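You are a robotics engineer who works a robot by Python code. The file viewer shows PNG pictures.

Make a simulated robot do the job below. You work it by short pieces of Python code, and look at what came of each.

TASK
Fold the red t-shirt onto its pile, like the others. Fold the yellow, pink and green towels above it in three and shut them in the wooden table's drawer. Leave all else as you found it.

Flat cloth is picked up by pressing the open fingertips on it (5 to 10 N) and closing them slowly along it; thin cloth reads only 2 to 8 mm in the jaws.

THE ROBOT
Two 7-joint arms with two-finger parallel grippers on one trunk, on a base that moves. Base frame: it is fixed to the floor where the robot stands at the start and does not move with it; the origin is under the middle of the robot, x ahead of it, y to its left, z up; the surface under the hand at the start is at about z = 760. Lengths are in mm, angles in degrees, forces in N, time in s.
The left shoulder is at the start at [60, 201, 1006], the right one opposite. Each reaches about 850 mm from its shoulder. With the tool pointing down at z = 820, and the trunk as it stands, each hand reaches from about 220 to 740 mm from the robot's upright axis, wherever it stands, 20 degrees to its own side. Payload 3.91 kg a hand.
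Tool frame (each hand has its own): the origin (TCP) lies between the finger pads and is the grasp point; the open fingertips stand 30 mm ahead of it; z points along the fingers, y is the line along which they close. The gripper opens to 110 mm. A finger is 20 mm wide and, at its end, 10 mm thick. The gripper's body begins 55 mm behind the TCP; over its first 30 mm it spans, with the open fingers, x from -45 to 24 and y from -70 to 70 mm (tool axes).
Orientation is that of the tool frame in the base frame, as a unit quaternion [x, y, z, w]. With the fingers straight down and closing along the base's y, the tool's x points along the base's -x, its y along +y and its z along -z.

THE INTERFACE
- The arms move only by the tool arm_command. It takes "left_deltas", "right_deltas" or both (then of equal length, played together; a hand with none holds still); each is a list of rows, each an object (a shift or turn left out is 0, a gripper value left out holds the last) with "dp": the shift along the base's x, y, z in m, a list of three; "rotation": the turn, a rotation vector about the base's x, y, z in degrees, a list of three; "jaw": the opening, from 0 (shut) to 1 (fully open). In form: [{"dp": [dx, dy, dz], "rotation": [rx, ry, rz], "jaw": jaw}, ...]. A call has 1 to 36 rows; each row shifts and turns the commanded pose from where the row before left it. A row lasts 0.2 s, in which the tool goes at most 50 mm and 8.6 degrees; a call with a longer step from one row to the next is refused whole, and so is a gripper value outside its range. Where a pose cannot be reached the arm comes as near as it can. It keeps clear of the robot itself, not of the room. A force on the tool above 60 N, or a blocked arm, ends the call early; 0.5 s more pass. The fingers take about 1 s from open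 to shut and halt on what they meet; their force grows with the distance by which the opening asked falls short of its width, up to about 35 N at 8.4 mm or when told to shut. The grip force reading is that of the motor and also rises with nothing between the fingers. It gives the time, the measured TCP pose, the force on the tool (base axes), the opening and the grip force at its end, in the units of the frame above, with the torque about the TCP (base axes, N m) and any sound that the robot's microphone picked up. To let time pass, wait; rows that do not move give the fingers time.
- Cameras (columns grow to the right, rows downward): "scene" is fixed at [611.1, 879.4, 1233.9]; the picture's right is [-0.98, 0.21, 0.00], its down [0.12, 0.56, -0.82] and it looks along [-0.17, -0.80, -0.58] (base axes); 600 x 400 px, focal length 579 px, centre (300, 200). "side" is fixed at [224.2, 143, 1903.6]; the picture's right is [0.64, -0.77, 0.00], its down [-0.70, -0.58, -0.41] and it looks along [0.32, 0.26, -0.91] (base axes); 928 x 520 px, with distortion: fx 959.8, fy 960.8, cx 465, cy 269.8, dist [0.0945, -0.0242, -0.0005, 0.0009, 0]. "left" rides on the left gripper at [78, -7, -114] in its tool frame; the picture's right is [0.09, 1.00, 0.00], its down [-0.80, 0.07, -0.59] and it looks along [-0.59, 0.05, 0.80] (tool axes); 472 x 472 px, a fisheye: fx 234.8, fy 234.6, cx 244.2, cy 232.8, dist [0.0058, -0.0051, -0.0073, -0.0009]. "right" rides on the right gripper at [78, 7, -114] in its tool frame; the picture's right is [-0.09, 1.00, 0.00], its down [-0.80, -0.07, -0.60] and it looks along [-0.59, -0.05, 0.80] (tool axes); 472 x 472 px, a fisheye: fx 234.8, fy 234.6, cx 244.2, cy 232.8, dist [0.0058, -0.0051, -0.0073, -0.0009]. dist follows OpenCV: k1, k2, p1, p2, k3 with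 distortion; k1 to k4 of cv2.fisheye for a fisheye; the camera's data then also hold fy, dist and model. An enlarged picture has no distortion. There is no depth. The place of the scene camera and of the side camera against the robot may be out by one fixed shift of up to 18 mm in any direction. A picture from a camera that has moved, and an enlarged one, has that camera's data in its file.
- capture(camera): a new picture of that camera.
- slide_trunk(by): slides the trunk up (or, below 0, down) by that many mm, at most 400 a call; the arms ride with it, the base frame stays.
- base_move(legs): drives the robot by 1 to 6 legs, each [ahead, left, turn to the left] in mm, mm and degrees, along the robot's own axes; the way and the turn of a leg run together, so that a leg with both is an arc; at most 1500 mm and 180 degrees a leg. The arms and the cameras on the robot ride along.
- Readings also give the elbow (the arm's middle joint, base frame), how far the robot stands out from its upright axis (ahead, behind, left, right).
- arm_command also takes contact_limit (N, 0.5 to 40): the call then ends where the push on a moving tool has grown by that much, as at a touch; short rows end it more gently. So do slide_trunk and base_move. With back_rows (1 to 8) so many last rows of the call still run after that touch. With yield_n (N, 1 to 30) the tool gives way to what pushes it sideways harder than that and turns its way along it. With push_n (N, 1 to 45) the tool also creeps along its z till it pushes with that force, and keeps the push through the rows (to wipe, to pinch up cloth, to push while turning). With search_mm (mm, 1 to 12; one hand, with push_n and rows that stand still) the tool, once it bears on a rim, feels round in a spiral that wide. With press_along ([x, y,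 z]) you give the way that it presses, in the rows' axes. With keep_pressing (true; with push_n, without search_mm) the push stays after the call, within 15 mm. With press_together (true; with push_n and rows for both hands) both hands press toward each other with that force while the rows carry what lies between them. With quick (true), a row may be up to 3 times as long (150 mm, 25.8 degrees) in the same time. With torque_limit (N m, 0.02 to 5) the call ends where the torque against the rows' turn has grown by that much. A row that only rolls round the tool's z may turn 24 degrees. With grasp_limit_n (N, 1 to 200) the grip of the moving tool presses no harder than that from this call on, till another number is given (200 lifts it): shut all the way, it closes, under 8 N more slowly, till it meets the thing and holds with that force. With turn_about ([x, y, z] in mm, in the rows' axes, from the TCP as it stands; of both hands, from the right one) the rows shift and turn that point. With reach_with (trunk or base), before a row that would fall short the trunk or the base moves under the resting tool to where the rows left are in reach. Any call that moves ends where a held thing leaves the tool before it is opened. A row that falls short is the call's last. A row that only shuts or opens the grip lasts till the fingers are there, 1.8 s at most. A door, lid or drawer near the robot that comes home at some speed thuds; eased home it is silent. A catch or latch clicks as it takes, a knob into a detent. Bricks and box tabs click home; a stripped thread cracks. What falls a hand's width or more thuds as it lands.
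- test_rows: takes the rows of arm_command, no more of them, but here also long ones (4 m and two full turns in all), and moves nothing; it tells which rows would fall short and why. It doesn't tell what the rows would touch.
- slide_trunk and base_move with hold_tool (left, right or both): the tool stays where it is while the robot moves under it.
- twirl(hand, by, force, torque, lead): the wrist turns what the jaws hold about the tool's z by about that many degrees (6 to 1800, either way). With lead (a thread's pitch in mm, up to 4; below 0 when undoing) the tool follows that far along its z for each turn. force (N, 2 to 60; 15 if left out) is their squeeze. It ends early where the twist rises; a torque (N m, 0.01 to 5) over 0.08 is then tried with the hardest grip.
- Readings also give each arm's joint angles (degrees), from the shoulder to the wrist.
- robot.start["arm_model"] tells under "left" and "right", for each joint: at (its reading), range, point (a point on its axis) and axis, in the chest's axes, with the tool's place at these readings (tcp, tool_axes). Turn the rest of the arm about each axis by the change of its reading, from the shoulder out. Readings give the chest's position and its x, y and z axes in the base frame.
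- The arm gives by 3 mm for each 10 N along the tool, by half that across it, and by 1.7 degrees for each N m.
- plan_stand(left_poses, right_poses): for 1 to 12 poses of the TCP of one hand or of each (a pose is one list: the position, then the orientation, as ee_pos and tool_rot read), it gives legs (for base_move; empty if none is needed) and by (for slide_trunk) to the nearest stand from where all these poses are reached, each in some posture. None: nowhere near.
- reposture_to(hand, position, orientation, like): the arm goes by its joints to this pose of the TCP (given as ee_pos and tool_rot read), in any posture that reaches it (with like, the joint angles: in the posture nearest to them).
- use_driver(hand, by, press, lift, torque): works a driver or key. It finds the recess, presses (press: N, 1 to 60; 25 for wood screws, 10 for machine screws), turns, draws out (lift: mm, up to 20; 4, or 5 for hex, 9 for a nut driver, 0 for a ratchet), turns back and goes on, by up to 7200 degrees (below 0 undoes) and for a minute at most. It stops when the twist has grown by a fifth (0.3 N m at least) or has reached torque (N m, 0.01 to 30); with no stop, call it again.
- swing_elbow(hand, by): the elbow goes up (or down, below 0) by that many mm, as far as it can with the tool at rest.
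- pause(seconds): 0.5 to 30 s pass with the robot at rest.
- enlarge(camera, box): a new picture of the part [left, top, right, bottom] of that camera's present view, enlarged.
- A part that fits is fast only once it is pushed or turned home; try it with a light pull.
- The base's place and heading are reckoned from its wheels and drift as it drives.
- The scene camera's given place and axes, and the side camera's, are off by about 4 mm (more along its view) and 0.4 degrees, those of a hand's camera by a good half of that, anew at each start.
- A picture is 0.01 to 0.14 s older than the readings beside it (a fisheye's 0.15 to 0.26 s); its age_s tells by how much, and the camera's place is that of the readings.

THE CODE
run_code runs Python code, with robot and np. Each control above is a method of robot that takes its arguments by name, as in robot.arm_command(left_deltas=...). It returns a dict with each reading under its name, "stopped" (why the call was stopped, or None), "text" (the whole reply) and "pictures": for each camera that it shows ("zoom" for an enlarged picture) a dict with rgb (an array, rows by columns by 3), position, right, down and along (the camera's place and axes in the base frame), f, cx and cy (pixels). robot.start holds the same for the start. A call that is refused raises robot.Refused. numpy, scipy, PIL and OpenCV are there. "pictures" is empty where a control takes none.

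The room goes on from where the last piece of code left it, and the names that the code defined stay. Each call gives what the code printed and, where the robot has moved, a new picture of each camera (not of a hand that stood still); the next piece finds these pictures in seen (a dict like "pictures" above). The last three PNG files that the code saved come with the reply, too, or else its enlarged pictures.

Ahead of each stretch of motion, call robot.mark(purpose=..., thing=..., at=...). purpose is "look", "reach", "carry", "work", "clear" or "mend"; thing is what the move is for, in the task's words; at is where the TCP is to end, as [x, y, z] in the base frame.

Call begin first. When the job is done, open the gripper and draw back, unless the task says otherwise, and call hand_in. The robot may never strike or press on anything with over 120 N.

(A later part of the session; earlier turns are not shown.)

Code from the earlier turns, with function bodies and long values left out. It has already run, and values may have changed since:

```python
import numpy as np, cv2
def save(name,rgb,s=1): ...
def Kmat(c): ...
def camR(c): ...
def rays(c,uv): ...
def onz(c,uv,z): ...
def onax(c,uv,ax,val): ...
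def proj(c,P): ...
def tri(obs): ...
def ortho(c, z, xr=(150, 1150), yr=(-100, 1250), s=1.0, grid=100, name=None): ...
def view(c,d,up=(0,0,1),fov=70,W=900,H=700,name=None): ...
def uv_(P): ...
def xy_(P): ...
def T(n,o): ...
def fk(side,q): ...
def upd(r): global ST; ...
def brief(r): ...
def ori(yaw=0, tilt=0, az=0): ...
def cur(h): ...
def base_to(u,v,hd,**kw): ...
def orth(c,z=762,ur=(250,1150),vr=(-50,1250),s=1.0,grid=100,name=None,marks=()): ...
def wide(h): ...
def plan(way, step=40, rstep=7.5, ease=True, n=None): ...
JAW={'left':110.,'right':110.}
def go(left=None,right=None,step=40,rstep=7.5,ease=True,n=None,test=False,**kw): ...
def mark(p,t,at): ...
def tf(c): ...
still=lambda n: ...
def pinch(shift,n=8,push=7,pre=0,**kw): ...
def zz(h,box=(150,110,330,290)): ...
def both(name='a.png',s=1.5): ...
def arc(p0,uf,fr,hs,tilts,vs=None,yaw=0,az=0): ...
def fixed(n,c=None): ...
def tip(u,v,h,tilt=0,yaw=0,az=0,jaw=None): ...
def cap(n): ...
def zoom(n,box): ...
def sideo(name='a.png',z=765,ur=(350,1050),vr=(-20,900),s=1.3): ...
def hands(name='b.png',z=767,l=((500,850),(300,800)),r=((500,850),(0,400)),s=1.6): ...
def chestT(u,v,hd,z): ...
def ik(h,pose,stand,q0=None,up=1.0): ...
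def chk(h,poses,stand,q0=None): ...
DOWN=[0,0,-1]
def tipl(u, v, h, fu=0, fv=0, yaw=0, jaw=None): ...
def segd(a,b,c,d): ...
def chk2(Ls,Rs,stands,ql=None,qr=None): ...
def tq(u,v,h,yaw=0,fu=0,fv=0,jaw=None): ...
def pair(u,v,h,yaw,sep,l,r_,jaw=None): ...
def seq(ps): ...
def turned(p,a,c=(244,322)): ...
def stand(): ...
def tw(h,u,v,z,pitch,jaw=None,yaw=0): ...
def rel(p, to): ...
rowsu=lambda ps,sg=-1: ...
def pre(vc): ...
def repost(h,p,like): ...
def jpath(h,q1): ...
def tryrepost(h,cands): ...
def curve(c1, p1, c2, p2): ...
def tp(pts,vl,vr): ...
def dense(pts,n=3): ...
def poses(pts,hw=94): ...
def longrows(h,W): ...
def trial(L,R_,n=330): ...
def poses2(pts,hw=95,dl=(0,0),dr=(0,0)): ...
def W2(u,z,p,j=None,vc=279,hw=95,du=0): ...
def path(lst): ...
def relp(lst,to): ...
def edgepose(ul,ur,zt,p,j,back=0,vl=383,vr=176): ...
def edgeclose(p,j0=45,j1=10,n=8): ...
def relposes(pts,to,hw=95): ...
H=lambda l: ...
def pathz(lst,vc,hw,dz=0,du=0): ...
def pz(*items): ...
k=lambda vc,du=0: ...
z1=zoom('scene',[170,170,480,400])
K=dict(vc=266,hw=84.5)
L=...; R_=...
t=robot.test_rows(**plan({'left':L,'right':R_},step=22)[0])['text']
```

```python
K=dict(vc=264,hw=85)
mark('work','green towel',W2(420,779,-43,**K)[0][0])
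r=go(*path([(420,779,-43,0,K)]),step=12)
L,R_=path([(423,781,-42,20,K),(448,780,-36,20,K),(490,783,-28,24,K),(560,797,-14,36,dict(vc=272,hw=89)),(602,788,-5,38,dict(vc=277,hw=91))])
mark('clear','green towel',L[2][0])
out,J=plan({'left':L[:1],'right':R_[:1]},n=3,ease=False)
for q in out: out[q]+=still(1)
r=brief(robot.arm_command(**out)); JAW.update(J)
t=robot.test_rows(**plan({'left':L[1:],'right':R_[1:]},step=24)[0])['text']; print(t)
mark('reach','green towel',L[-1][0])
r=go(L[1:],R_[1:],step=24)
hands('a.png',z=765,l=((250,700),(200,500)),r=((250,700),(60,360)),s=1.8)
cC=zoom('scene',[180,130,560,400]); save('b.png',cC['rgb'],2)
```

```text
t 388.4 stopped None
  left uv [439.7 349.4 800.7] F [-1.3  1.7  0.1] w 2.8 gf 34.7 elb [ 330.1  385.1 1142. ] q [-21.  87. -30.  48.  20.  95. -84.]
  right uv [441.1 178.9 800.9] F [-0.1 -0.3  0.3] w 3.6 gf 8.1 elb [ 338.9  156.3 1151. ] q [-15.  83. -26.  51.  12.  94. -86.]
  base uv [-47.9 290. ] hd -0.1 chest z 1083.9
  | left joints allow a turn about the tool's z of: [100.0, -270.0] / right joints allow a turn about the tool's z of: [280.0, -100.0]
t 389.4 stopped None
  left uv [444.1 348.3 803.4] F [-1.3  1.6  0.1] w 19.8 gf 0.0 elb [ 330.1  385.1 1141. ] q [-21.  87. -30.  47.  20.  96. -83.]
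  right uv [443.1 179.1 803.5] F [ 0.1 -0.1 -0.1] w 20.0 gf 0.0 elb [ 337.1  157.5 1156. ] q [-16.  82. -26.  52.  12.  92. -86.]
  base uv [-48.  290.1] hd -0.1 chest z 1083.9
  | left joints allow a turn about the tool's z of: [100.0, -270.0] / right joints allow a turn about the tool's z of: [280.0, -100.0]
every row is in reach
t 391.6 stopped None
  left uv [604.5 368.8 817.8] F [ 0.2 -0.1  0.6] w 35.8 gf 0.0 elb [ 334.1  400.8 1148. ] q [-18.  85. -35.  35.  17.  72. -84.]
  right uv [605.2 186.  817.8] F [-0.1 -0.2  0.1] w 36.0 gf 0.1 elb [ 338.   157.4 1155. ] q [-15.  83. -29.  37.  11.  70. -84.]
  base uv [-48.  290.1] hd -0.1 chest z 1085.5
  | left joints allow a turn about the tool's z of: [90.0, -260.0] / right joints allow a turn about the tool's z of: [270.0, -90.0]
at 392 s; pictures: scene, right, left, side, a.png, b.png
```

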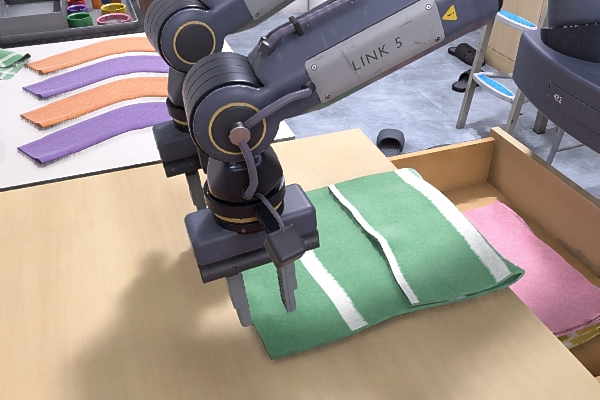

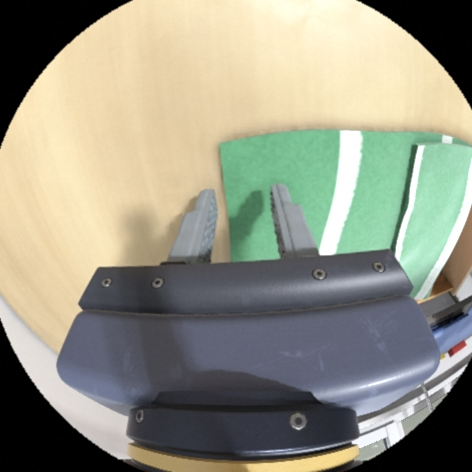

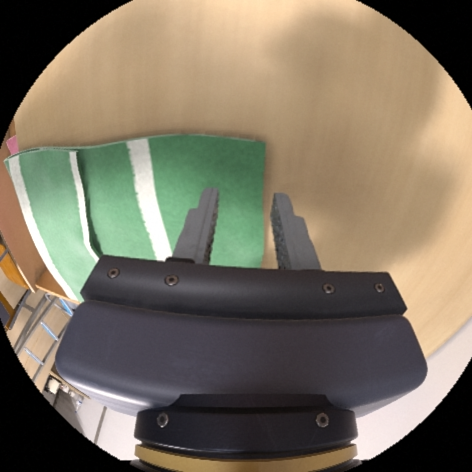

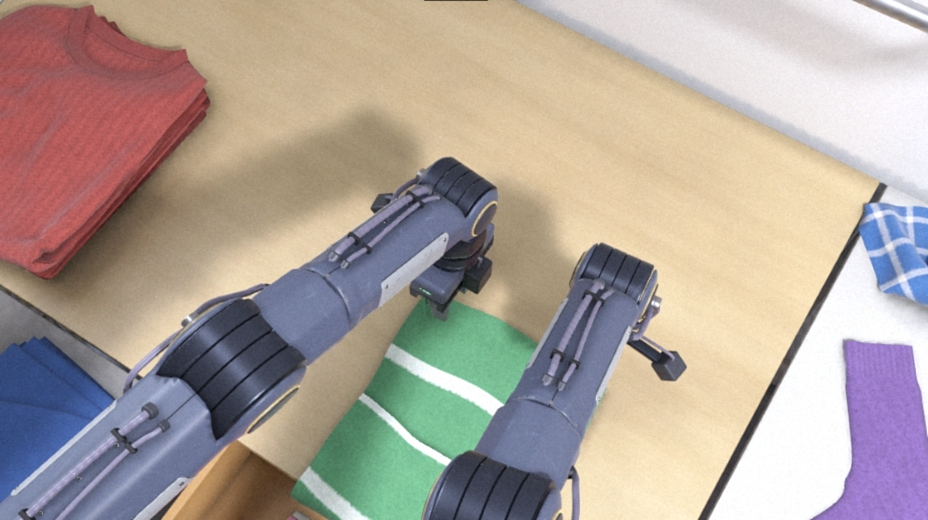

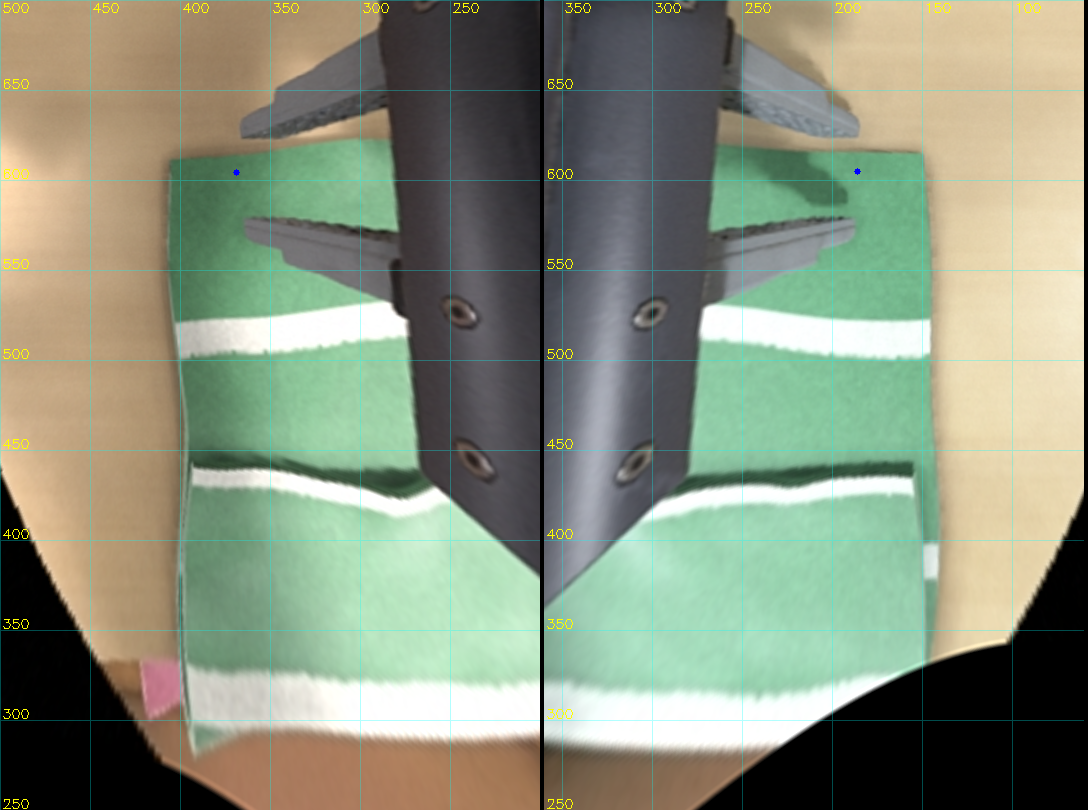

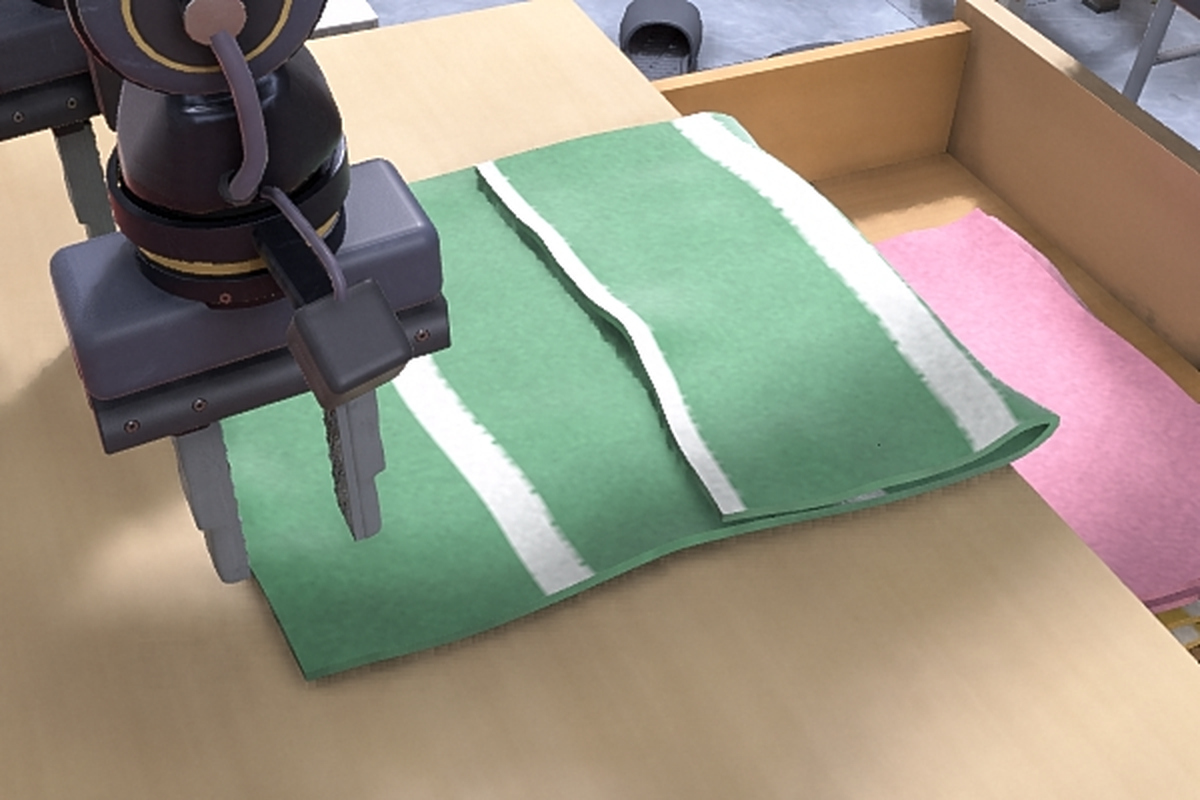

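```python
L,R_=path([(601.5,766.5,-4,36,dict(vc=277,hw=91))])
mark('reach','green towel',L[-1][0])
r=go(L,R_,step=9)
r=pinch({'left':(-16,0,0),'right':(-16,0,0)},n=8,push=7,pre=4,press_along=DOWN)
both('a.png',1.8)
```

```text
t 392.8 stopped None
  left uv [603.9 367.8 796.6] F [0.3 0.  0.7] w 35.8 gf 0.1 elb [ 335.8  398.5 1138. ] q [-18.  87. -34.  36.  17.  68. -84.]
  right uv [603.2 186.2 796.2] F [ 0.  -0.2  0.1] w 36.0 gf 0.1 elb [ 339.3  159.3 1147. ] q [-15.  84. -29.  38.  10.  67. -84.]
  base uv [-47.9 290. ] hd -0.1 chest z 1085.5
  | left joints allow a turn about the tool's z of: [90.0, -260.0] / right joints allow a turn about the tool's z of: [270.0, -90.0]
t 396.1 stopped None
  left uv [588.5 367.  793.6] F [0.6 0.3 8.5] w 5.0 gf 6.6 elb [ 330.1  393.2 1156. ] q [-20.  84. -34.  43.  17.  64. -85.]
  right uv [588.4 186.6 793. ] F [1.5 0.4 6.4] w 5.0 gf 9.4 elb [ 334.5  160.9 1165. ] q [-17.  82. -28.  46.  10.  61. -85.]
  base uv [-47.9 290. ] hd -0.1 chest z 1085.6
  | left joints allow a turn about the tool's z of: [100.0, -270.0] / right joints allow a turn about the tool's z of: [270.0, -100.0]
at 396 s; pictures: scene, right, left, side, a.png
```

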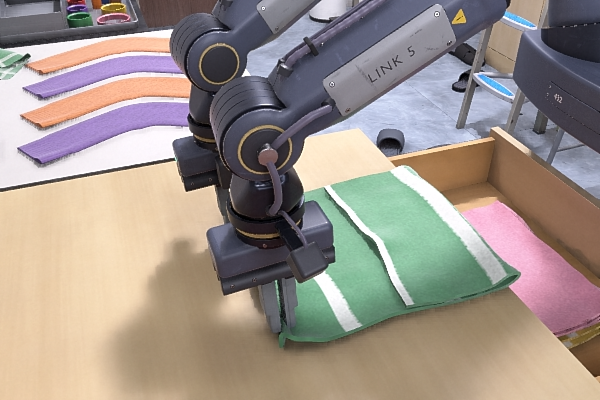

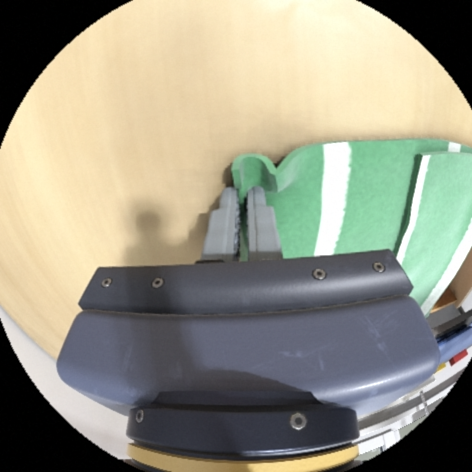

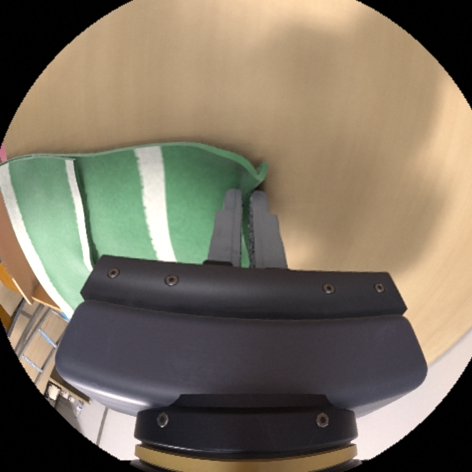

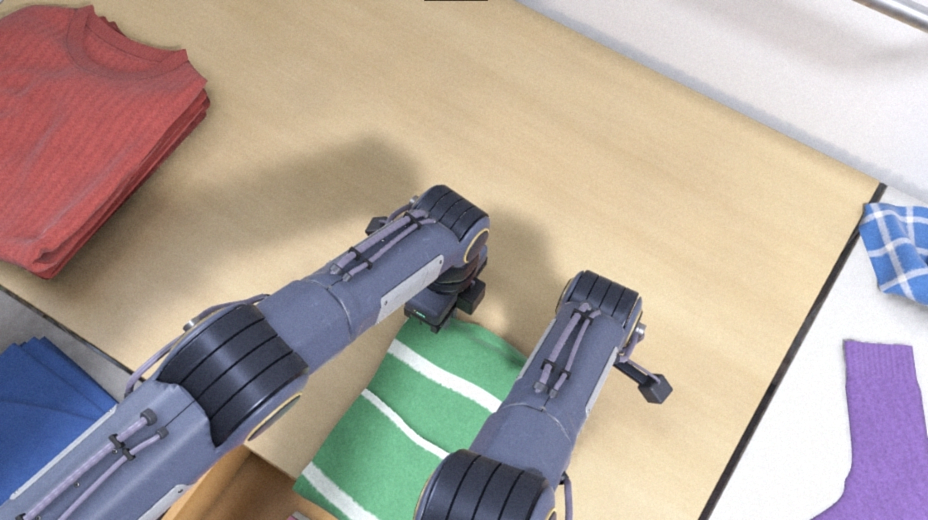

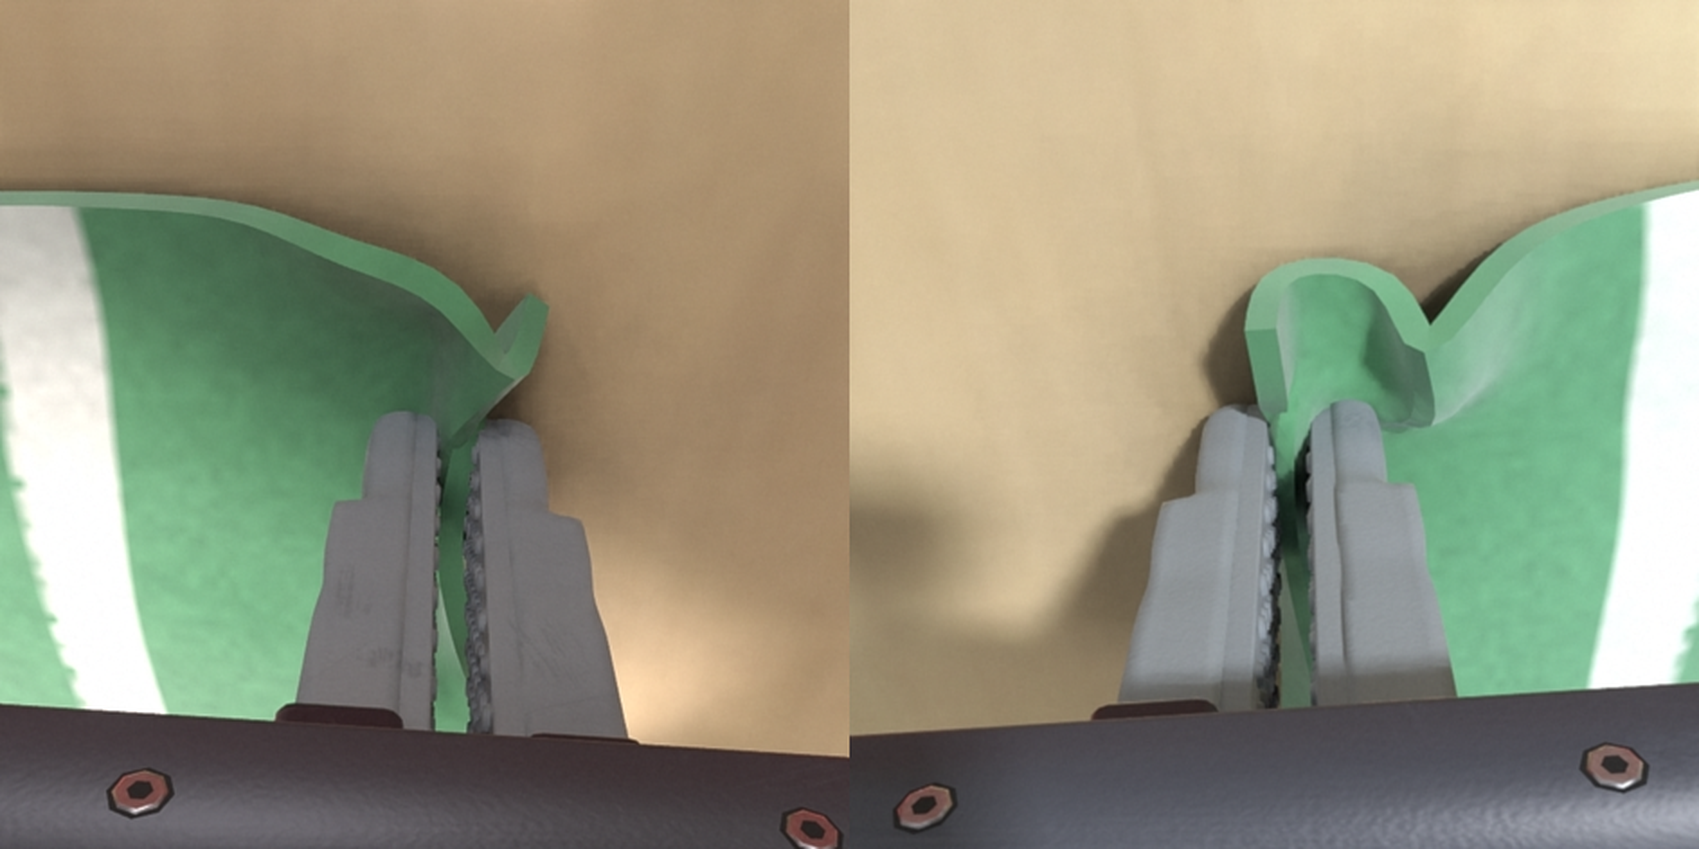

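```python
k=lambda vc:dict(vc=vc,hw=91)
L,R_=path([(573,783,-6,None,k(277)),(532,823,-4,None,k(276)),(482,872,6,None,k(274)),(452,874,18,None,k(273)),(408,833,32,None,k(272)),(368,800,41,None,k(271))])
t=robot.test_rows(**plan({'left':L,'right':R_},step=24)[0])['text']; print(t)
if 'every row' in t:
    mark('work','green towel',L[-1][0])
    r=go(L,R_,step=24)
    hands('a.png',z=772,l=((250,560),(200,500)),r=((250,560),(60,360)),s=2.2)
    cC=zoom('scene',[260,130,560,350]); save('b.png',cC['rgb'],2)
    both('c.png',1.6)
```

```text
every row is in reach
t 400.1 stopped None
  left uv [346.7 363.2 818.9] F [ 2.  -2.4  0.5] w 4.2 gf 4.1 elb [ 264.5  376.2 1282. ] q [-35.  65. -12. 133.  32. -51. -93.]
  right uv [347.2 180.  819. ] F [0.1 1.  0.3] w 5.0 gf 9.2 elb [ 237.9  251.5 1279. ] q [-45.  68. -29. 136.  16. -46. -72.]
  base uv [-48.  290.1] hd -0.1 chest z 1084.9
  | left joints allow a turn about the tool's z of: [0.0, -360.0] / right joints allow a turn about the tool's z of: [360.0, 0.0]
at 400 s; pictures: scene, right, left, side, a.png, b.png, c.png
```

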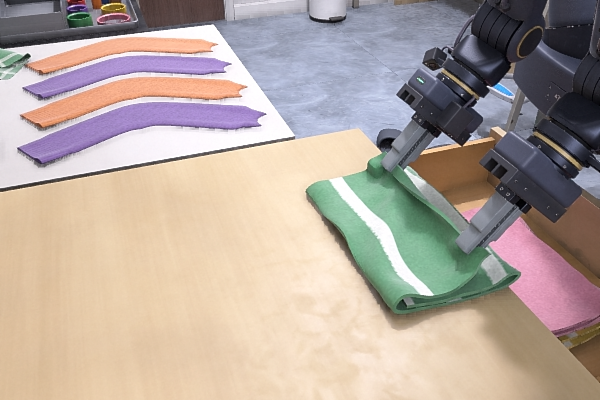

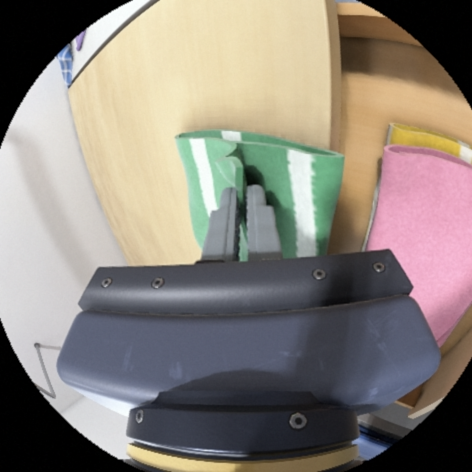

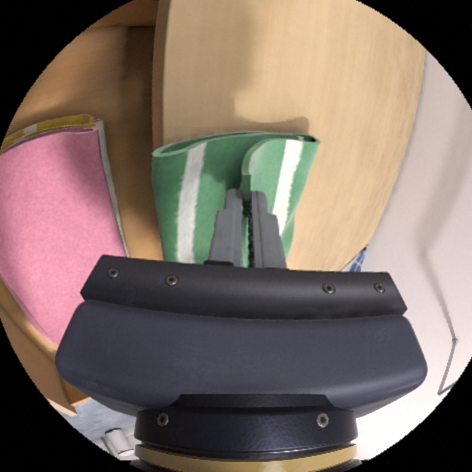

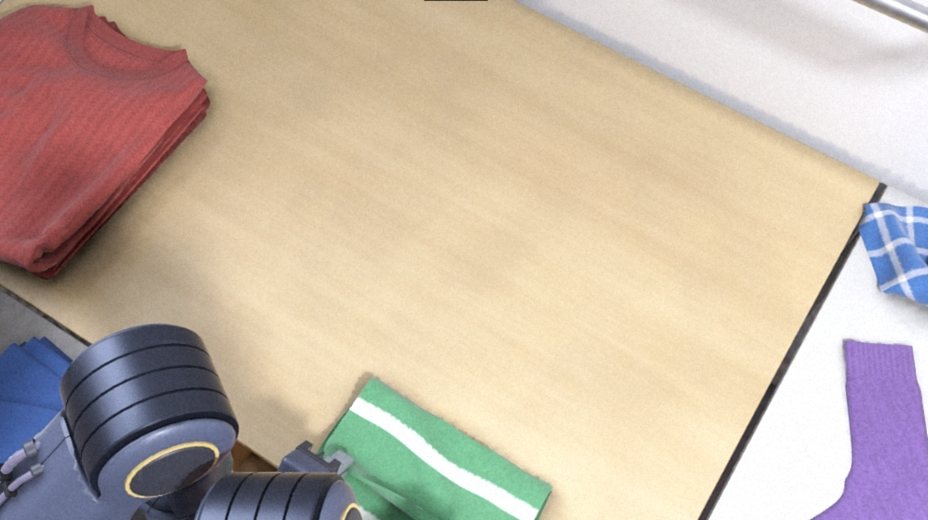

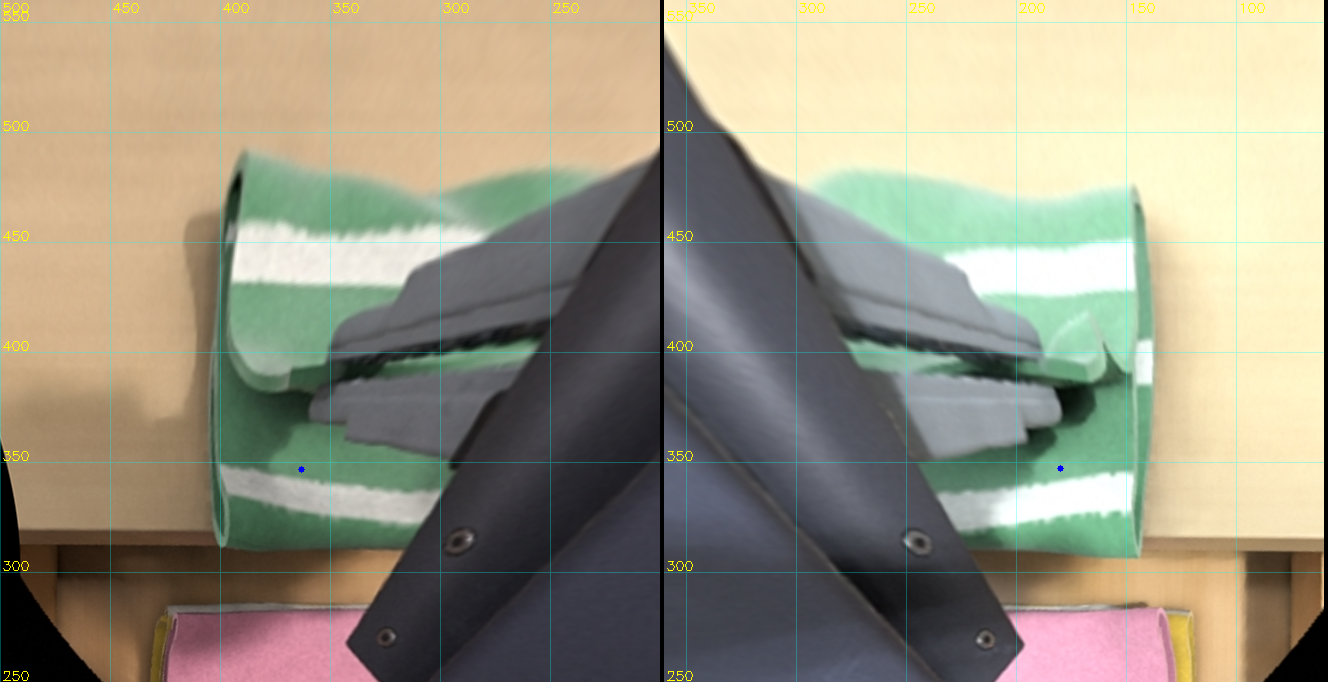

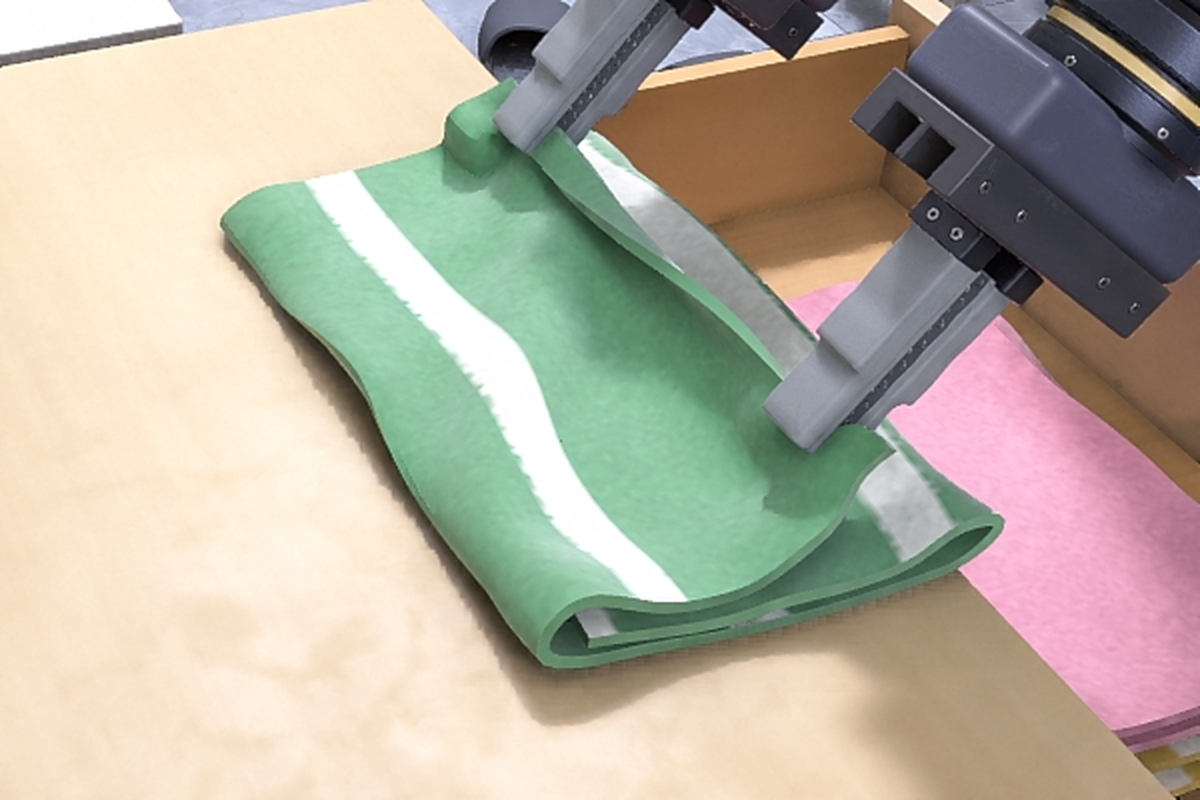

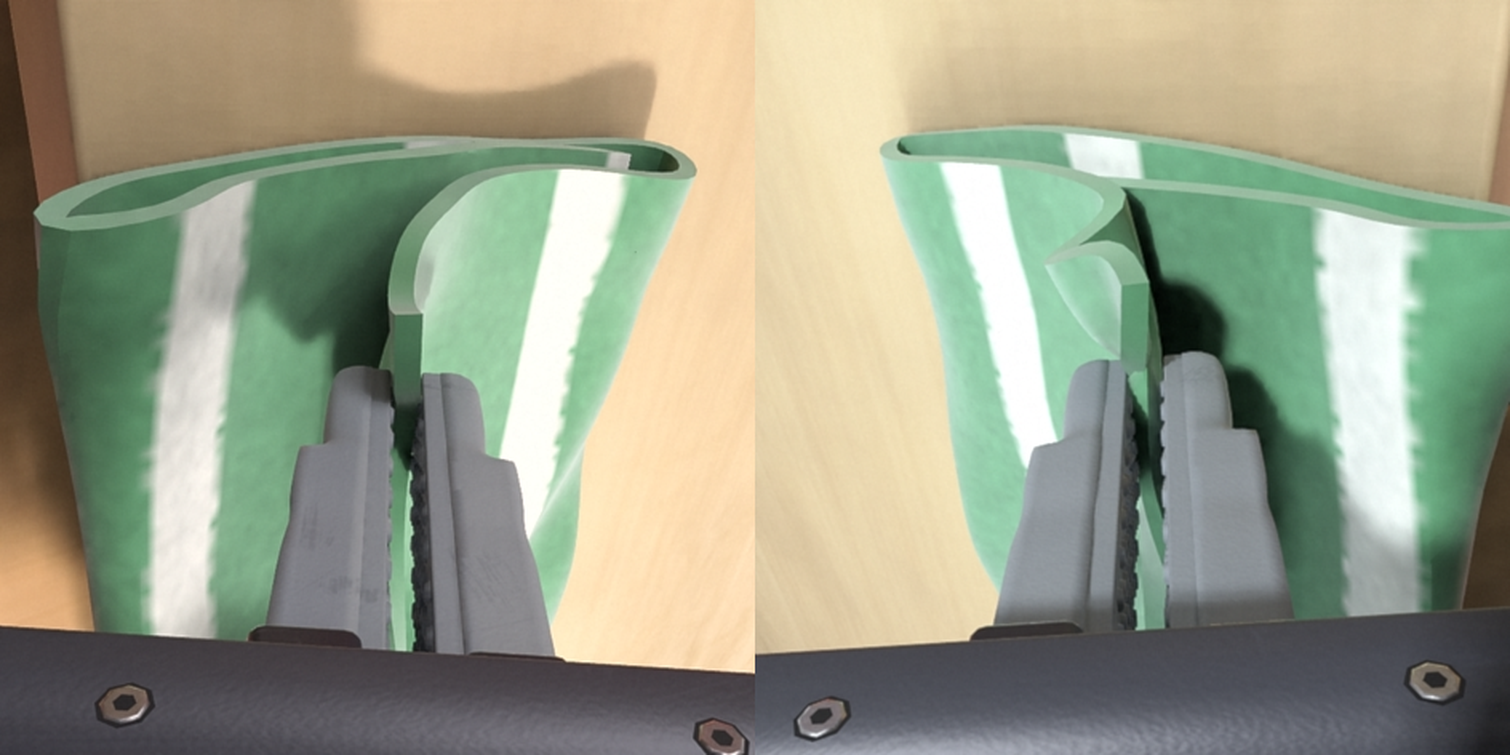

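```python
print(cur('left')[0],cur('right')[0])
save('a.png',np.hstack([cap('left')['rgb'],cap('right')['rgb']]),1.6)
c=cap('side'); orth(c,z=765,ur=(50,650),vr=(0,560),s=1.6,grid=50,name='b.png')
save('c.png',cap('scene')['rgb'],2)
```

```text
[346.7 363.2 818.9] [347.2 180.  819. ]
at 400 s; pictures: a.png, b.png, c.png
```

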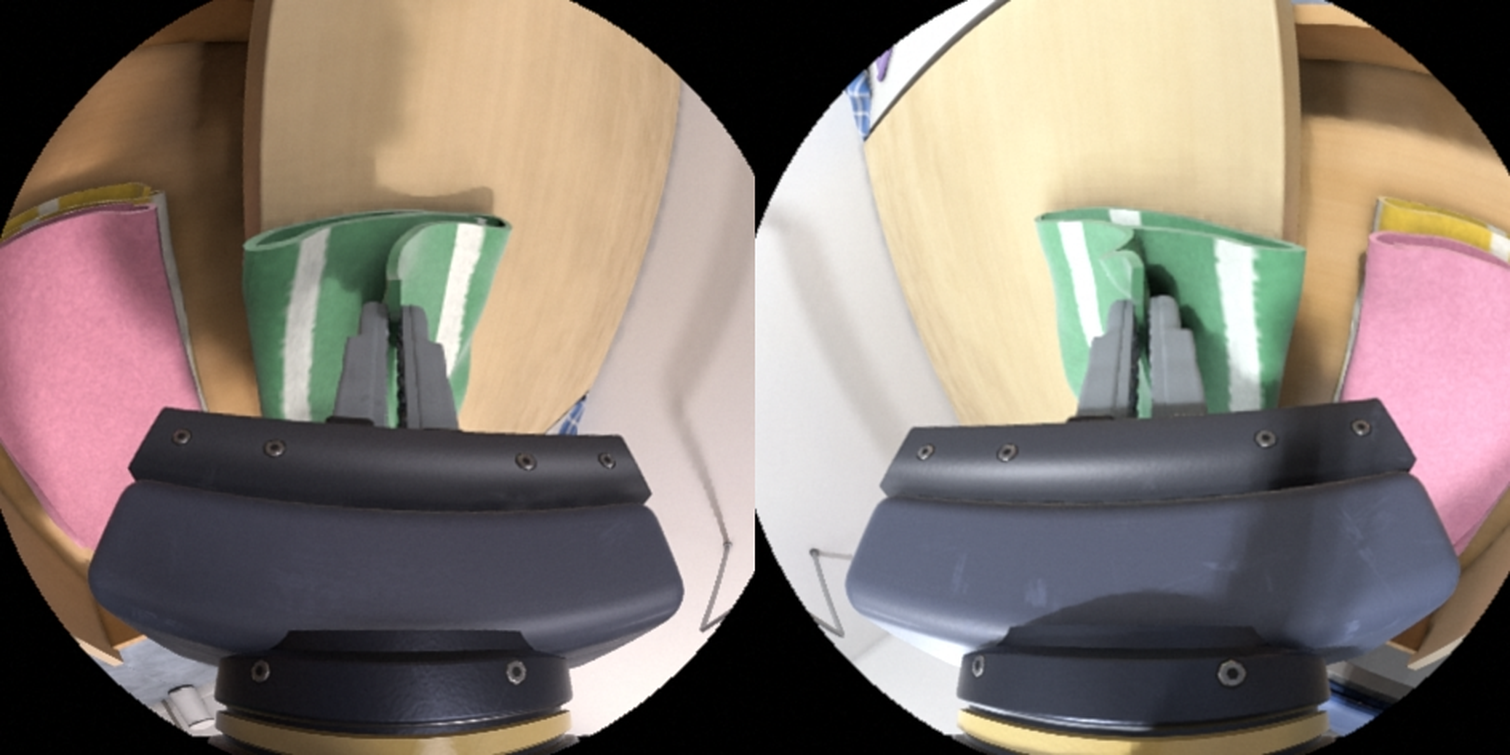

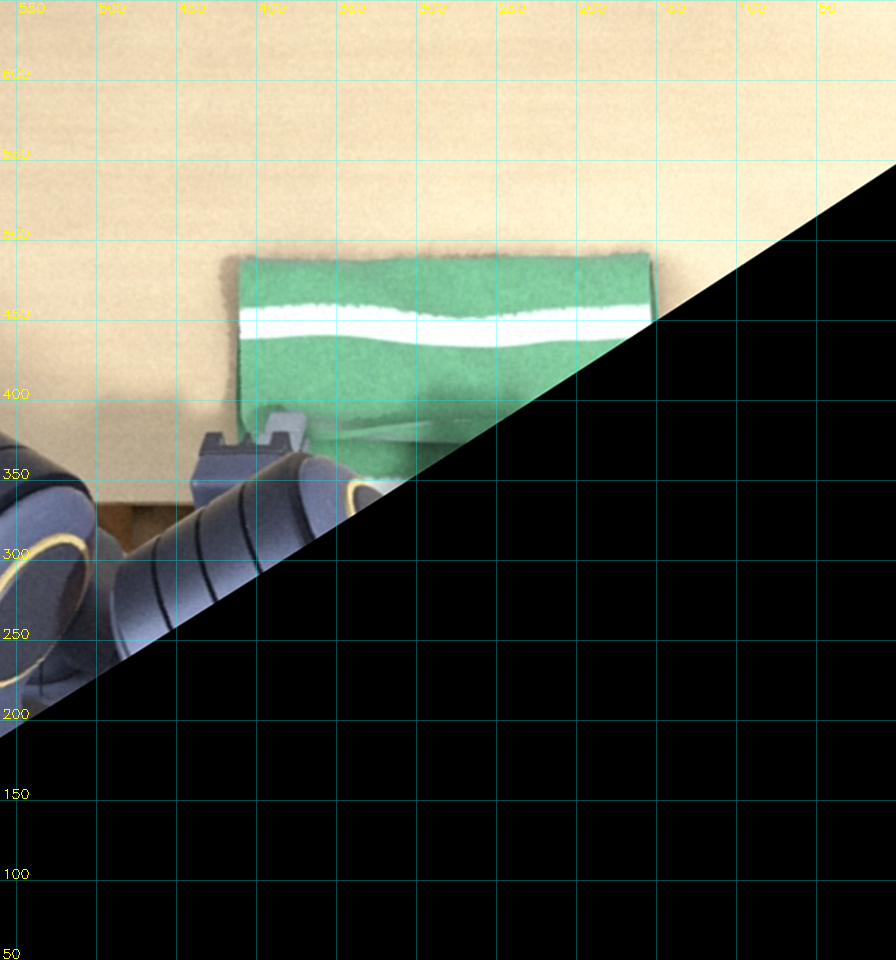

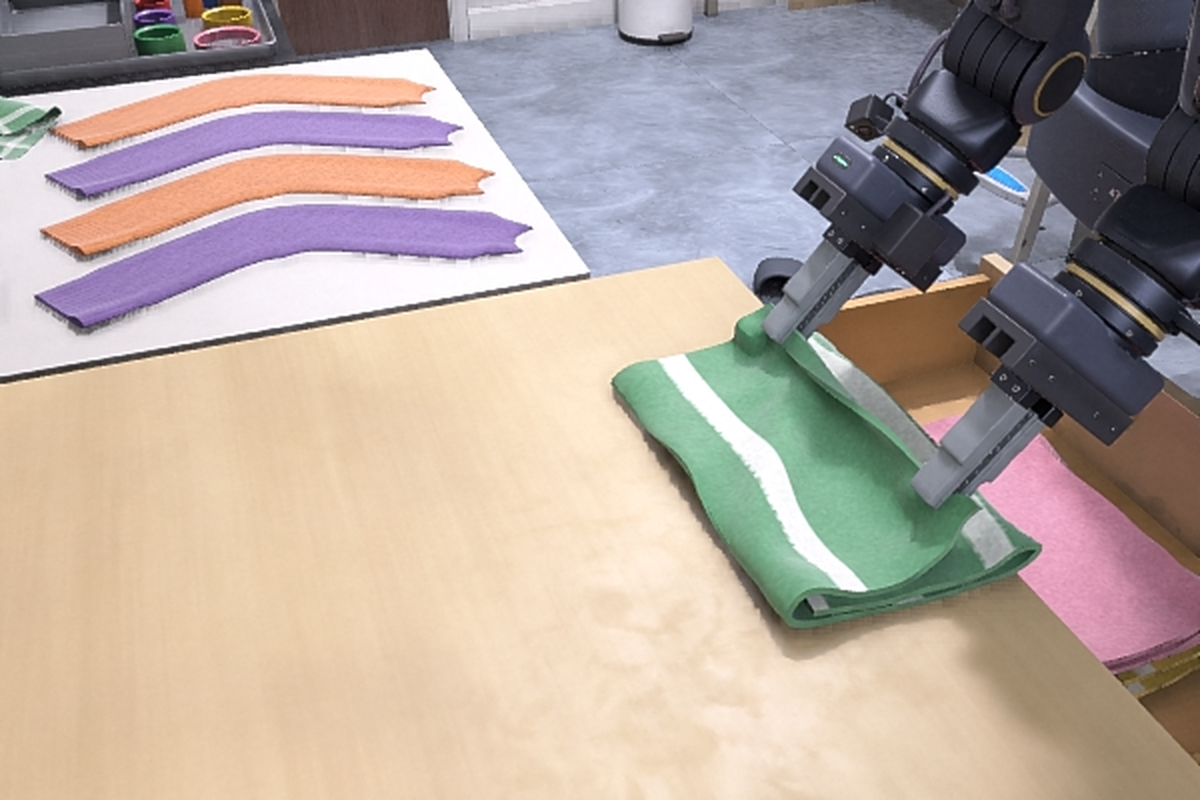

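```python
k=lambda vc:dict(vc=vc,hw=91)
L,R_=path([(339,786,41,0,dict(vc=270,hw=90.5))])
print(trial(L,R_))
mark('work','green towel',L[-1][0])
r=go(L,R_,step=10)
both('a.png',1.2)
z=robot.enlarge(camera='scene',box=[290,130,560,330])['pictures']['zoom']['rgb']; save('b.png',z,1)
```

```text
every row is in reach
t 401.4 stopped None
  left uv [319.5 360.7 809.1] F [ 2.  -1.5  0.4] w 4.2 gf 4.4 elb [ 284.7  384.8 1258. ] q [-30.  68.  -4. 136.  35. -60. -95.]
  right uv [319.3 179.5 809.1] F [ 0.3  0.1 -0.1] w 5.0 gf 9.4 elb [ 242.2  270.1 1257. ] q [-45.  73. -26. 139.  18. -54. -69.]
  base uv [-47.9 290. ] hd -0.1 chest z 1085.7
  | left joints allow a turn about the tool's z of: [0.0, -360.0] / right joints allow a turn about the tool's z of: [330.0, 0.0]
at 401 s; pictures: scene, right, left, side, a.png, b.png
```

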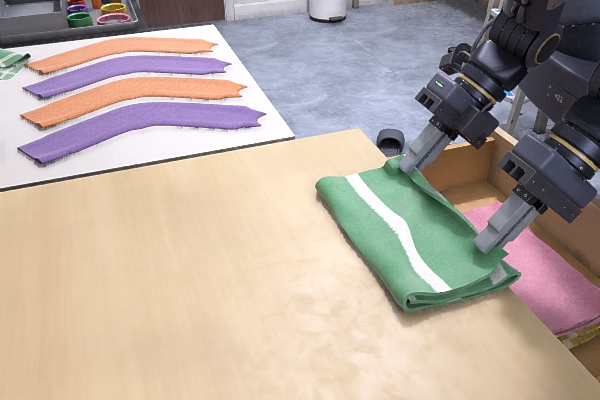

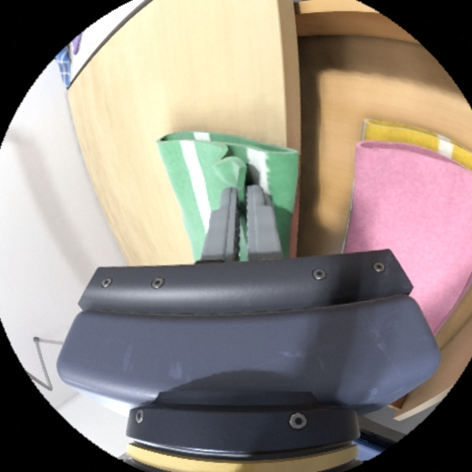

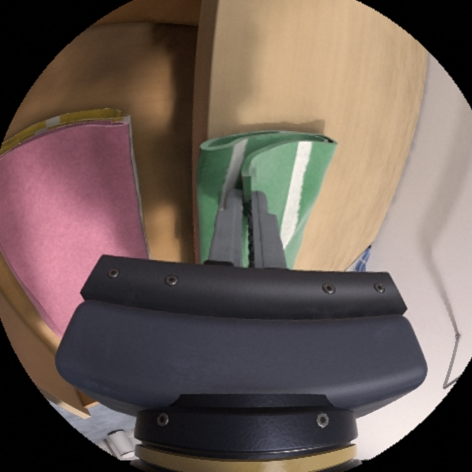

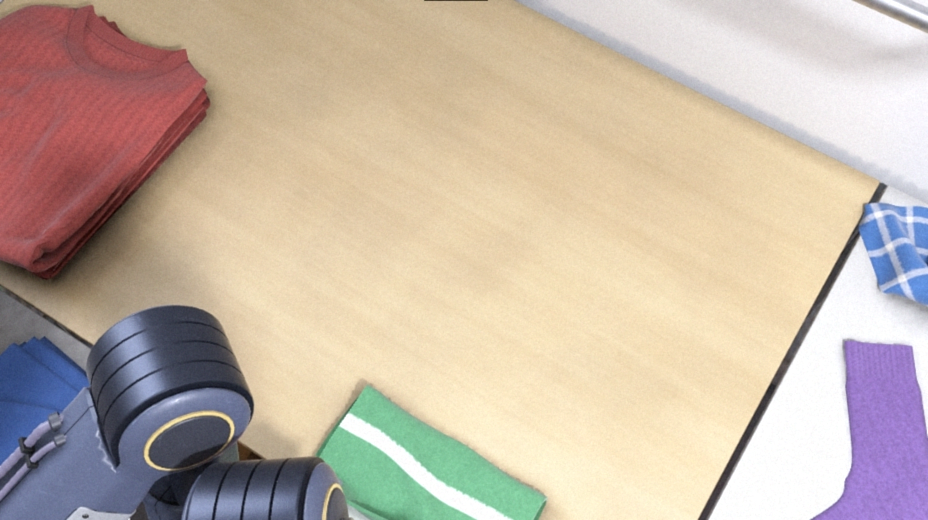

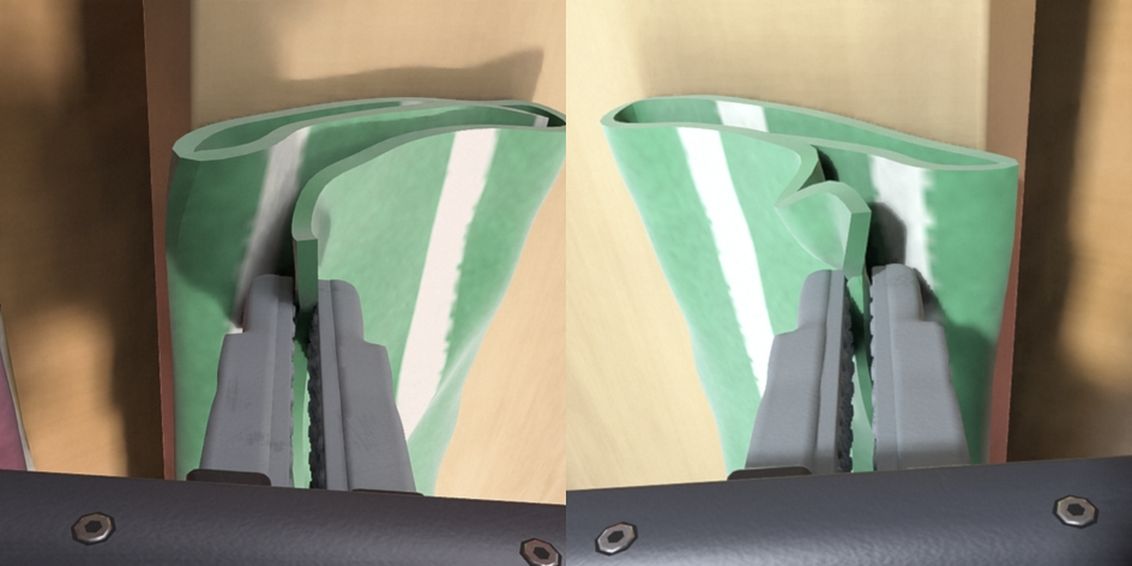

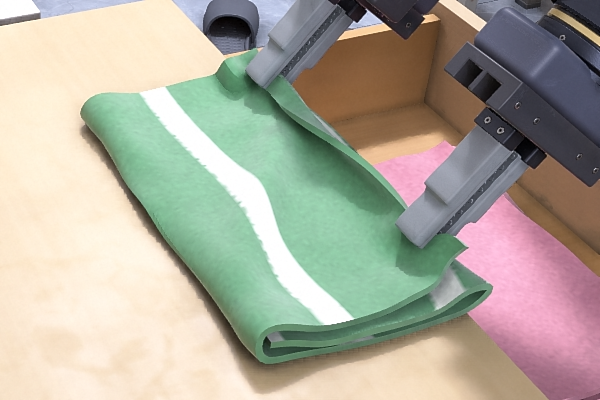

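```python
hands('b.png',z=778,l=((270,520),(280,460)),r=((270,520),(80,260)),s=3.2)
orth(cap('side'),z=780,ur=(280,540),vr=(100,460),s=2.6,grid=50,name='c.png');
```

```text
at 401 s; pictures: b.png, c.png
```

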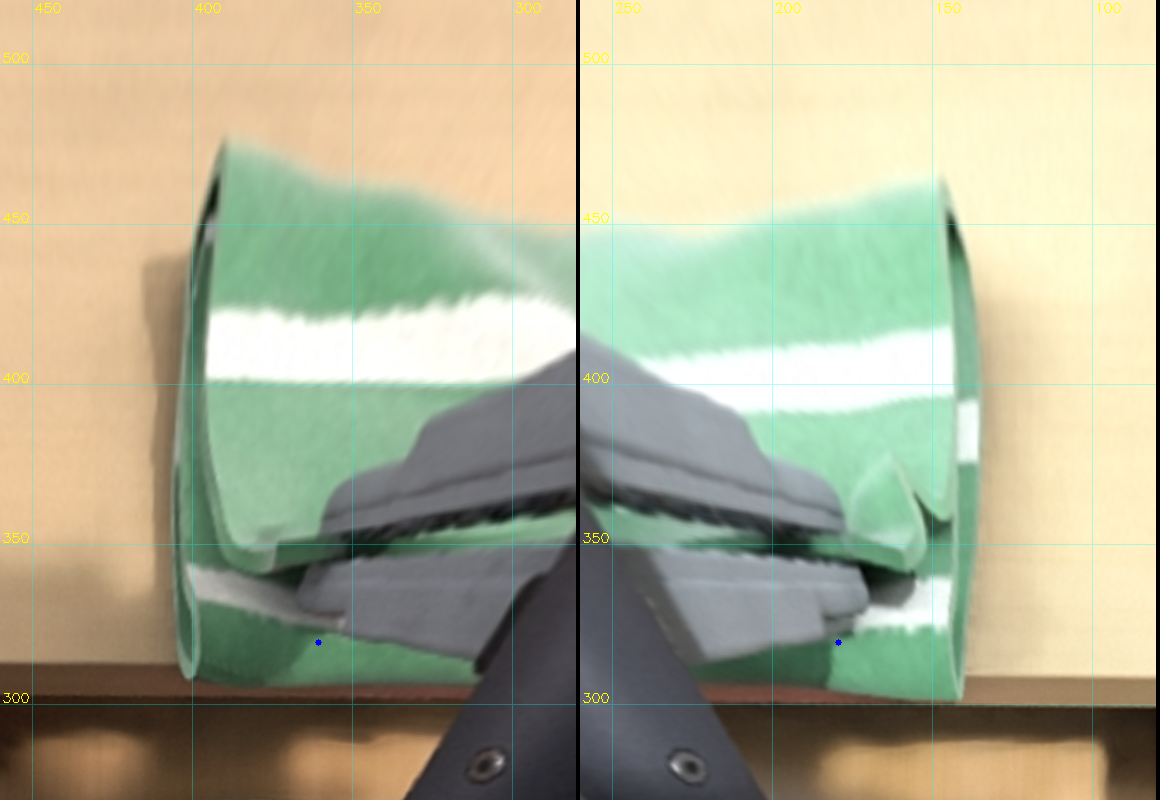

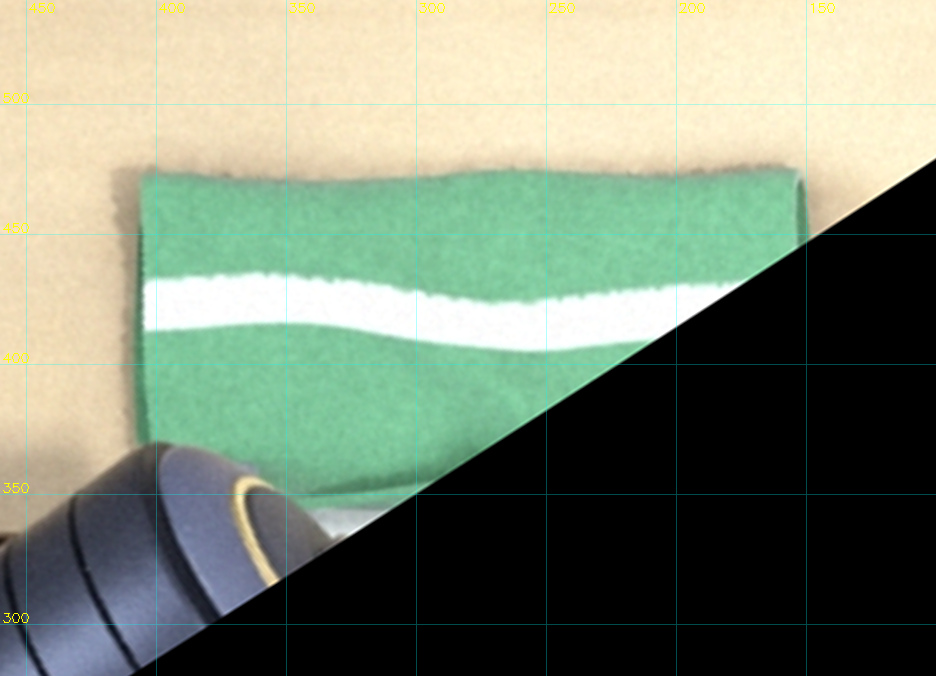

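```python
kk=dict(vc=270,hw=90.5)
L,R_=path([(336,785,38,18,kk)])
mark('clear','green towel',L[-1][0])
out,J=plan({'left':L,'right':R_},n=3,ease=False)
r=robot.arm_command(left_deltas=out['left_deltas']+still(1),right_deltas=out['right_deltas']+still(1)); JAW.update(J); brief(r)
both('a.png',1.2)
z=robot.enlarge(camera='scene',box=[290,130,560,330])['pictures']['zoom']['rgb']; save('b.png',z,1.5)
```

```text
t 402.3 stopped None
  left uv [317.6 360.2 808.3] F [ 2.  -1.4  0.5] w 18.2 gf 0.1 elb [ 282.5  391.1 1266. ] q [-30.  66.  -4. 136.  36. -56. -97.]
  right uv [317.5 179.8 808.3] F [0.4 0.  0.3] w 18.0 gf 0.0 elb [ 242.2  262.1 1265. ] q [-45.  71. -26. 139.  17. -51. -70.]
  base uv [-47.9 290. ] hd -0.1 chest z 1085.6
  | left joints allow a turn about the tool's z of: [10.0, -360.0] / right joints allow a turn about the tool's z of: [350.0, -10.0]
at 402 s; pictures: scene, right, left, side, a.png, b.png
```

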